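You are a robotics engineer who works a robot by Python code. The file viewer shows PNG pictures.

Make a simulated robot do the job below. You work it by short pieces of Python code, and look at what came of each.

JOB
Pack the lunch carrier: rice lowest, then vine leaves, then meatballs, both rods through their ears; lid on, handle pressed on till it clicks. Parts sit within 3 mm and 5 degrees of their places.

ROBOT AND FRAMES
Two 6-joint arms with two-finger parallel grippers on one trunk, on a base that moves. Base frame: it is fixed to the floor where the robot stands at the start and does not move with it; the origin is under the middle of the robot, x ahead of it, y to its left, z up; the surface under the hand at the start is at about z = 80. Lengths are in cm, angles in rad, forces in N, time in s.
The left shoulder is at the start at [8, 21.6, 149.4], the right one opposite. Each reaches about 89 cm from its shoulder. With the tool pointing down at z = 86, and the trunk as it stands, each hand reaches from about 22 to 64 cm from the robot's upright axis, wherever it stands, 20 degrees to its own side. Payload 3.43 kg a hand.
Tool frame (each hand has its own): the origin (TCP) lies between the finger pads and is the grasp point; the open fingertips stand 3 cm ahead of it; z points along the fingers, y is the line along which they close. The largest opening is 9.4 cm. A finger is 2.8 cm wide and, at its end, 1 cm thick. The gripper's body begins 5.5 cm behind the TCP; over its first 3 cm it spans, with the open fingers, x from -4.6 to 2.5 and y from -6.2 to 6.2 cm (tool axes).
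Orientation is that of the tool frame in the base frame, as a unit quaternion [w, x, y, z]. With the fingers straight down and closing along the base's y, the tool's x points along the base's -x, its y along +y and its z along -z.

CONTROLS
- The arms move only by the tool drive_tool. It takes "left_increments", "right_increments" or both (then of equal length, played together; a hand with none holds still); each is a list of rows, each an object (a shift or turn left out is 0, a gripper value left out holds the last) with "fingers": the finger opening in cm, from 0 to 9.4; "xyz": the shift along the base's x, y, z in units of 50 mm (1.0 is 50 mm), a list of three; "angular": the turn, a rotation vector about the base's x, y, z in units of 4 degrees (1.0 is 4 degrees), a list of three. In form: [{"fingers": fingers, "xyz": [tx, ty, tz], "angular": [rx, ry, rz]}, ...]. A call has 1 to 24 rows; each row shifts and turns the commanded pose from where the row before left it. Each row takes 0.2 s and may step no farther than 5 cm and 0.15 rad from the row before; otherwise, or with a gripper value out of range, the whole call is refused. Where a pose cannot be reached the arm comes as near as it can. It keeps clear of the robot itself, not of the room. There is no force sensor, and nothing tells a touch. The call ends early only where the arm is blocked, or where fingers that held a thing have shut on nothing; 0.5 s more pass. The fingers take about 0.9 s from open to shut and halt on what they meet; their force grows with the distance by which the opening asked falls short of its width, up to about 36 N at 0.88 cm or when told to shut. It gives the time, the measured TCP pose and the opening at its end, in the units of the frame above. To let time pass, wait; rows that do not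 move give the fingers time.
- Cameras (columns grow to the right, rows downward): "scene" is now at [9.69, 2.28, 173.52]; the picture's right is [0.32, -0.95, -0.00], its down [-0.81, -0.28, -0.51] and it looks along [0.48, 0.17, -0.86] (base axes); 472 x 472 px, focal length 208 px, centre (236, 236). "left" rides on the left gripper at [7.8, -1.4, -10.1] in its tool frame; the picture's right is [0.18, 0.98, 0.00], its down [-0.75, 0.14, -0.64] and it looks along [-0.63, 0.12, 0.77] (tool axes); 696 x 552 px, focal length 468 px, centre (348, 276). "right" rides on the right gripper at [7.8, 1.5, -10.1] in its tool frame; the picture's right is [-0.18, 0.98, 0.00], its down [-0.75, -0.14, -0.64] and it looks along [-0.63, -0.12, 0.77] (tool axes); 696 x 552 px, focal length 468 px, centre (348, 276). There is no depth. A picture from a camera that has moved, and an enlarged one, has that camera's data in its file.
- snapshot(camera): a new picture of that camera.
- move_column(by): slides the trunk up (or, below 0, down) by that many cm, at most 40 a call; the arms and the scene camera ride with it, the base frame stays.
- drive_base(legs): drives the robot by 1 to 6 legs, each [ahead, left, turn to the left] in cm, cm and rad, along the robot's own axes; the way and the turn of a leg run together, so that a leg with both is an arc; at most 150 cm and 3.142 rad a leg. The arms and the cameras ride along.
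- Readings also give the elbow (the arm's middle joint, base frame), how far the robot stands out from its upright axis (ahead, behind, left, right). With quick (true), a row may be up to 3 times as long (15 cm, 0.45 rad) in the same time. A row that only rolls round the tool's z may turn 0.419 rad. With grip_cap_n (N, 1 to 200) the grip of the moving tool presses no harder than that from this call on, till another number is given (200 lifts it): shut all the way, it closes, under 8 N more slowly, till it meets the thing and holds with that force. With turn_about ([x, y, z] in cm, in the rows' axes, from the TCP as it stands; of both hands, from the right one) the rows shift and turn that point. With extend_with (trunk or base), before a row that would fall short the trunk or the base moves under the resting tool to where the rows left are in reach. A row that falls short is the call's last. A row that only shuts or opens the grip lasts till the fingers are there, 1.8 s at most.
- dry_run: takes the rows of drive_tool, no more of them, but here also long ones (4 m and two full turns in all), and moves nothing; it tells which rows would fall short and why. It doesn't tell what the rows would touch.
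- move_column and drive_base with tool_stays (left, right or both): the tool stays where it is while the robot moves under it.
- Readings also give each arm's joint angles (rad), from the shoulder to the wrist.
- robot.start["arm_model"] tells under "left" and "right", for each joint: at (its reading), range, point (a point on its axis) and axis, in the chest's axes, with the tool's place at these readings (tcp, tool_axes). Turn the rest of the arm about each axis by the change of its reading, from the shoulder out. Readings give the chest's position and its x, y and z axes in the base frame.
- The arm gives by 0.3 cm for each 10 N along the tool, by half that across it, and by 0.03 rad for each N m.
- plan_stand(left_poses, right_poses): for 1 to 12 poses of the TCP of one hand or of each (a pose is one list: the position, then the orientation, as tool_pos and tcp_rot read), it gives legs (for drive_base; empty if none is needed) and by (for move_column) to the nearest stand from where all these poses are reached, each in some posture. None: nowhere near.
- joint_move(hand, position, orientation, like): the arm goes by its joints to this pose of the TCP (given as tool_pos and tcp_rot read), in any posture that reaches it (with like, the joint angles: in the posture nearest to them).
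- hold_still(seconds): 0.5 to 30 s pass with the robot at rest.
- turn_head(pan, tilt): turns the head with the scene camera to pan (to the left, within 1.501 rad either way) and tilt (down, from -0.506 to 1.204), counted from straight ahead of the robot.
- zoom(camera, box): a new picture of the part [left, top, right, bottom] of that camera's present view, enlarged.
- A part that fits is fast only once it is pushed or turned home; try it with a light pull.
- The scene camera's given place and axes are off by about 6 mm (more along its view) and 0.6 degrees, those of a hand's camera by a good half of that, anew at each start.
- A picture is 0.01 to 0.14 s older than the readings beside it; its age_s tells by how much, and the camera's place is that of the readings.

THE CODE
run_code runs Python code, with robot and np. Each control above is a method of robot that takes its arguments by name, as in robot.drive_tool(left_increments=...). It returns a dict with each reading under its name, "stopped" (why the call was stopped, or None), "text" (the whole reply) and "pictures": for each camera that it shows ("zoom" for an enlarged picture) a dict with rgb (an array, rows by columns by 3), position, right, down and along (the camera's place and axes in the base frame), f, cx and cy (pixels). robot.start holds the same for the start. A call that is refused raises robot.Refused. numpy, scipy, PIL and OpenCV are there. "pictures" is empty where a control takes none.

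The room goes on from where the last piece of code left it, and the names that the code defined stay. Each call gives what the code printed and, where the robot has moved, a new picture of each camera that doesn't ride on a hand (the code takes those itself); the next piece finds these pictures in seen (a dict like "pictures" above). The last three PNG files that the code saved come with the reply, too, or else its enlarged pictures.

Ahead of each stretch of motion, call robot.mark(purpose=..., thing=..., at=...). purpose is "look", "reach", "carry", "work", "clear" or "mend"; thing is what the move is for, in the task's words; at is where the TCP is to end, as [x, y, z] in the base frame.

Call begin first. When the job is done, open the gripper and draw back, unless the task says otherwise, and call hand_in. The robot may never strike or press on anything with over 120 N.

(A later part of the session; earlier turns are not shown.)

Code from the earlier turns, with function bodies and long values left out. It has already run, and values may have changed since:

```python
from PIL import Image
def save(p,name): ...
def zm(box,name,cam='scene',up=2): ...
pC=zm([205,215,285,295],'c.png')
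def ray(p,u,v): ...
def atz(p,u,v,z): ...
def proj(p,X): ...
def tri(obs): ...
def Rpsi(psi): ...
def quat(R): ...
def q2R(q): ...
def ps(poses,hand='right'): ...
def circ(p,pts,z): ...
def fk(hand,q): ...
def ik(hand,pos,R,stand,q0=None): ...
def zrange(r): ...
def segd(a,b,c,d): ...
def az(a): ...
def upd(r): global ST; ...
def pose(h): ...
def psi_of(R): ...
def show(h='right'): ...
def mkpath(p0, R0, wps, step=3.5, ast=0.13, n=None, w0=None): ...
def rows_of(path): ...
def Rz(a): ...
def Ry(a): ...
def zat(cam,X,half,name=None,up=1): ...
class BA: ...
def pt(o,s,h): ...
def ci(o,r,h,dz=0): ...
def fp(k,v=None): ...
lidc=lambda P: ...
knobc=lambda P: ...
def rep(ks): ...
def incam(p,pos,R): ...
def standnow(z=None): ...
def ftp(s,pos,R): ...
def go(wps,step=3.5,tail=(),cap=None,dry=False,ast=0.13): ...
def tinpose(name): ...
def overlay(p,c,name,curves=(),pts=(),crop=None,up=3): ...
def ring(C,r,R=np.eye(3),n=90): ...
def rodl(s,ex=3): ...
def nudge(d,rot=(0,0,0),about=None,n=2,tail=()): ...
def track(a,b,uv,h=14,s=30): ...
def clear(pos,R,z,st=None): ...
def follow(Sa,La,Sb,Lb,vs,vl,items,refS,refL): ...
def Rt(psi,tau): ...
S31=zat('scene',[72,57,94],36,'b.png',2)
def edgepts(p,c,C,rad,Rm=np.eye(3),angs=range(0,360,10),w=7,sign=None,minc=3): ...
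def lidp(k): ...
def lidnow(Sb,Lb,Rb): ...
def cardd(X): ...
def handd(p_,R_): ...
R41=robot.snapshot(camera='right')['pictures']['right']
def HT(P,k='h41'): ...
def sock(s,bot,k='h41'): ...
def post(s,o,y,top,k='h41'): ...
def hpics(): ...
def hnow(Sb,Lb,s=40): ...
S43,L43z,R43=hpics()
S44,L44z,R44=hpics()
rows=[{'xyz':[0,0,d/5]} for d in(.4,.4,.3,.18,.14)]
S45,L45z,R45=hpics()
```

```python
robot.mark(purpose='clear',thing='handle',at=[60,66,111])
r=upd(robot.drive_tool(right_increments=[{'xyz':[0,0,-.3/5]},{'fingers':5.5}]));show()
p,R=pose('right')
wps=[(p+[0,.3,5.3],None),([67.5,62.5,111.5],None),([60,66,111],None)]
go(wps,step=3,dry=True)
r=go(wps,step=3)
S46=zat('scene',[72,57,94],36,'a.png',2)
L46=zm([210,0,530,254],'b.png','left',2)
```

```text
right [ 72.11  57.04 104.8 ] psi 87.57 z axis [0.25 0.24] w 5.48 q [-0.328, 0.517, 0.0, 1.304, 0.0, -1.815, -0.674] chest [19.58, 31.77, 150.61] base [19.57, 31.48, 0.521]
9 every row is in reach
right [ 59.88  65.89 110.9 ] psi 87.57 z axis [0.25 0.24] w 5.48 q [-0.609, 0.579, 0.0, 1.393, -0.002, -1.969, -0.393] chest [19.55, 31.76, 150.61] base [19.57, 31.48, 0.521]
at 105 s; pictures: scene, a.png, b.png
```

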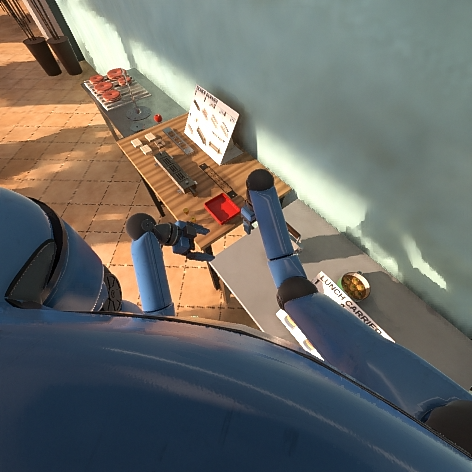

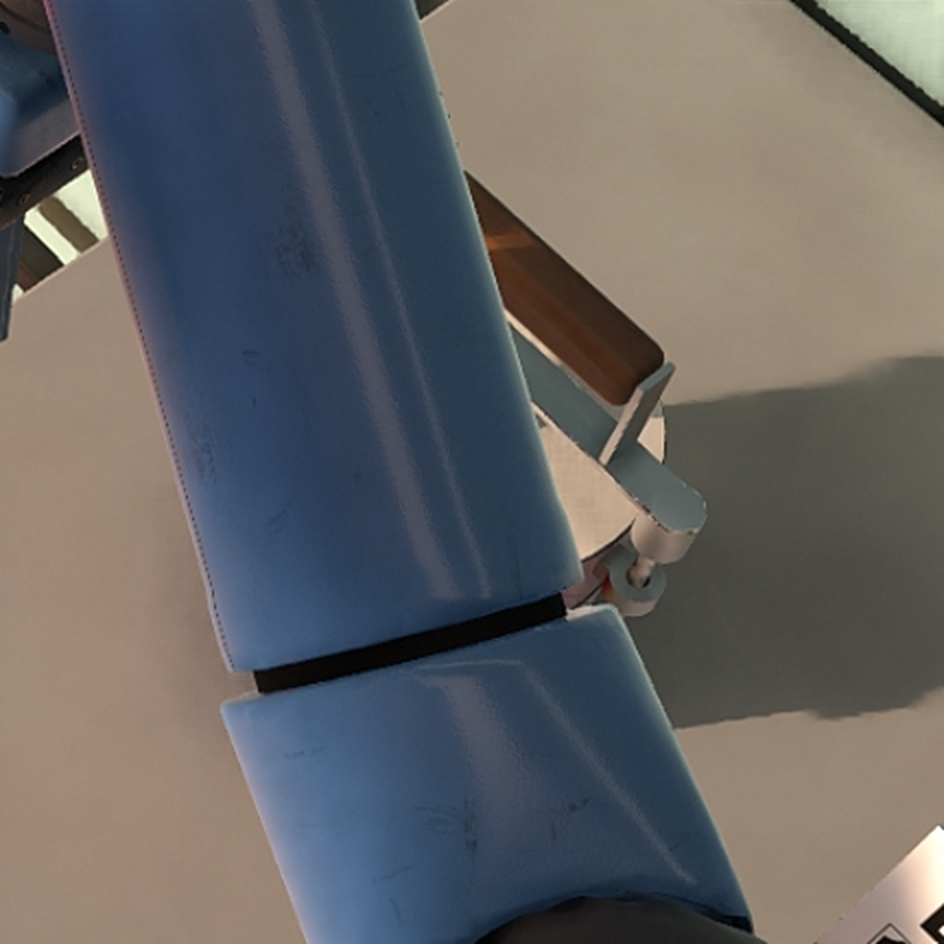

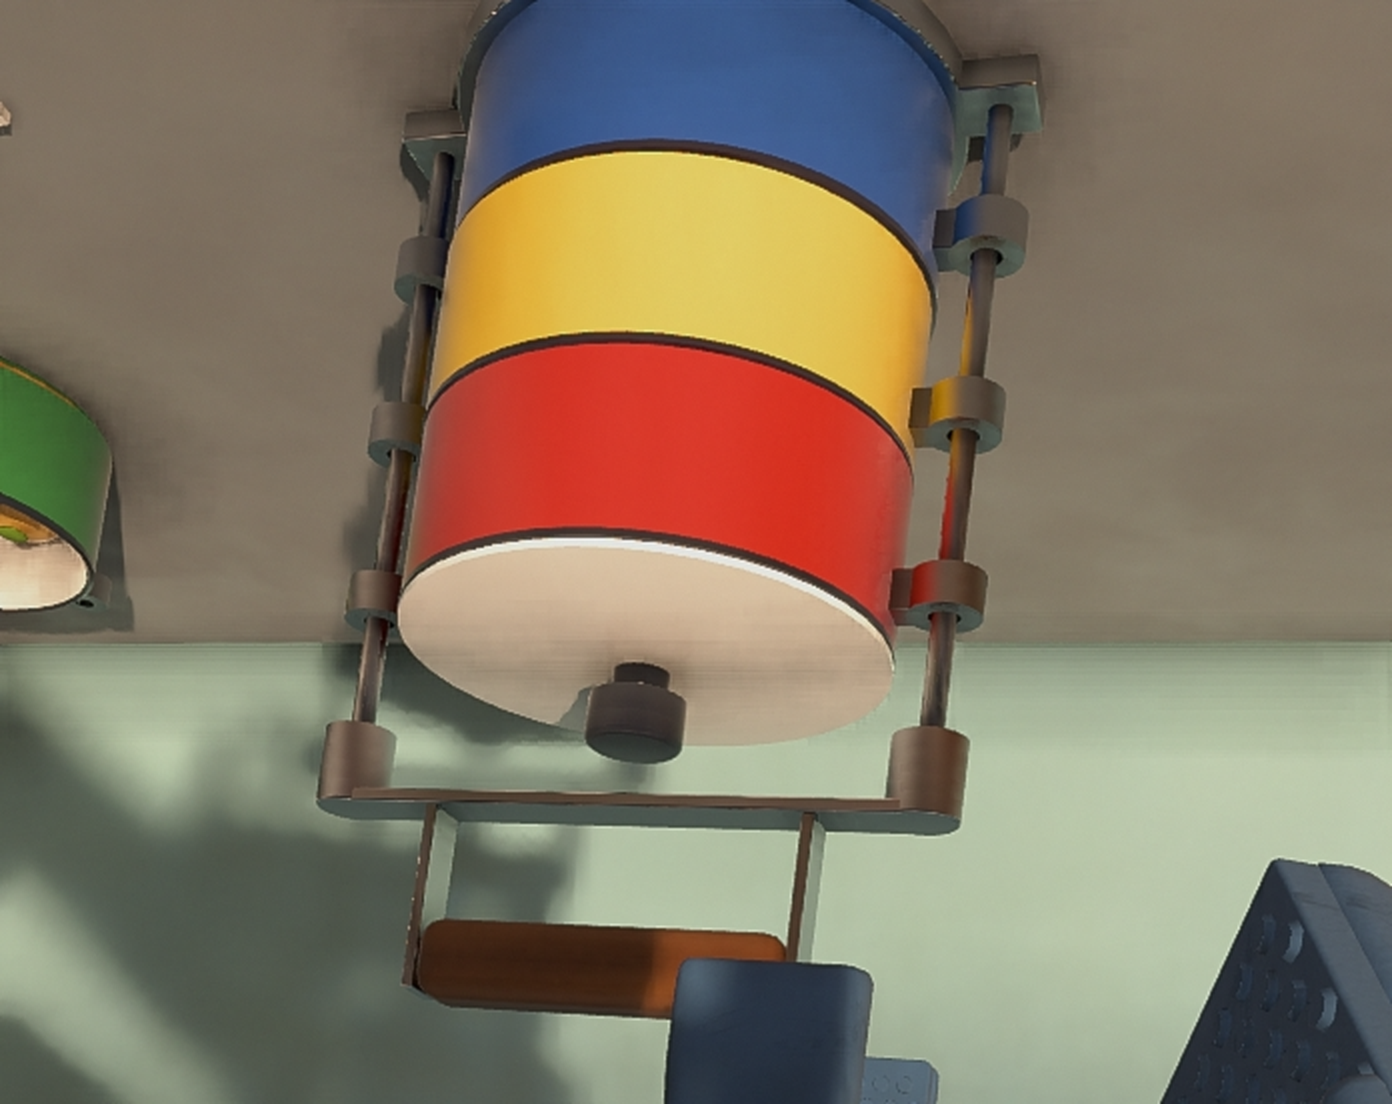

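```python
L47z=zm([255,110,475,284],'/tmp/x.png','left',1)
for uv in((540,195),(125,190),(552,86),(135,88),(325,180)): print(uv,track(L44z,L47z,uv,h=20))
Image.fromarray(pC['rgb'][115:265,170:275]).resize((840,1200),Image.BICUBIC).save('a.png')
print('card corner',track(S31,S46,(455,445),h=12,s=4))
```

```text
(540, 195) [-5.38  0.19  0.99]
(125, 190) [-5.79 -0.37  0.97]
(552, 86) [-5.2   0.02  0.99]
(135, 88) [-5.84 -0.54  0.97]
(325, 180) [-5.85  0.21  0.92]
card corner [-0.12  0.85  1.  ]
at 105 s; pictures: x.png, a.png
```

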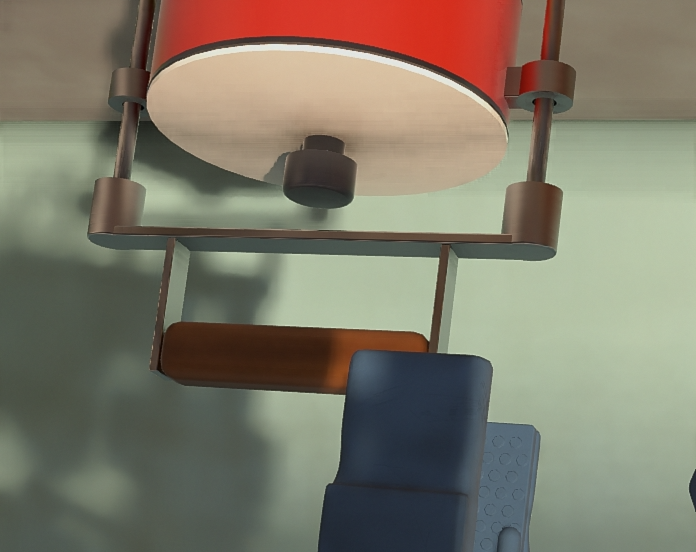

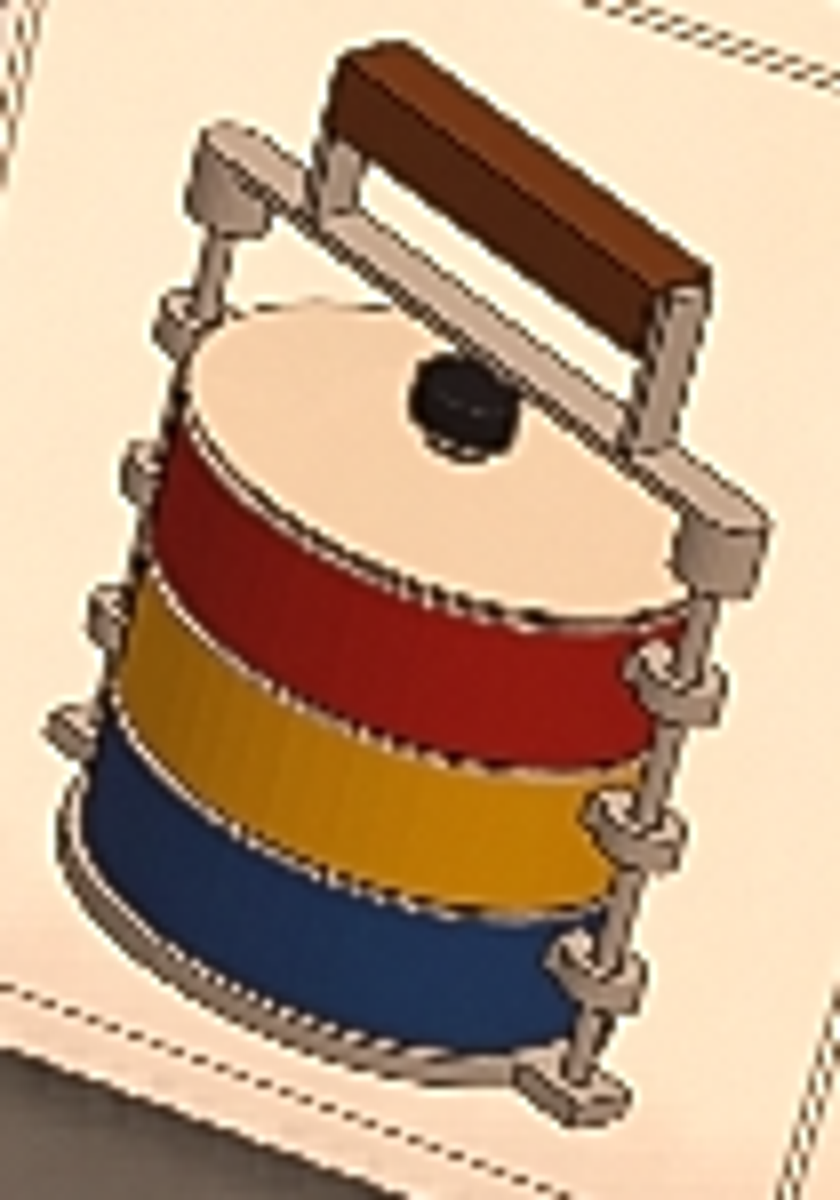

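Request:
hand_in()

```text
Handed in.
```

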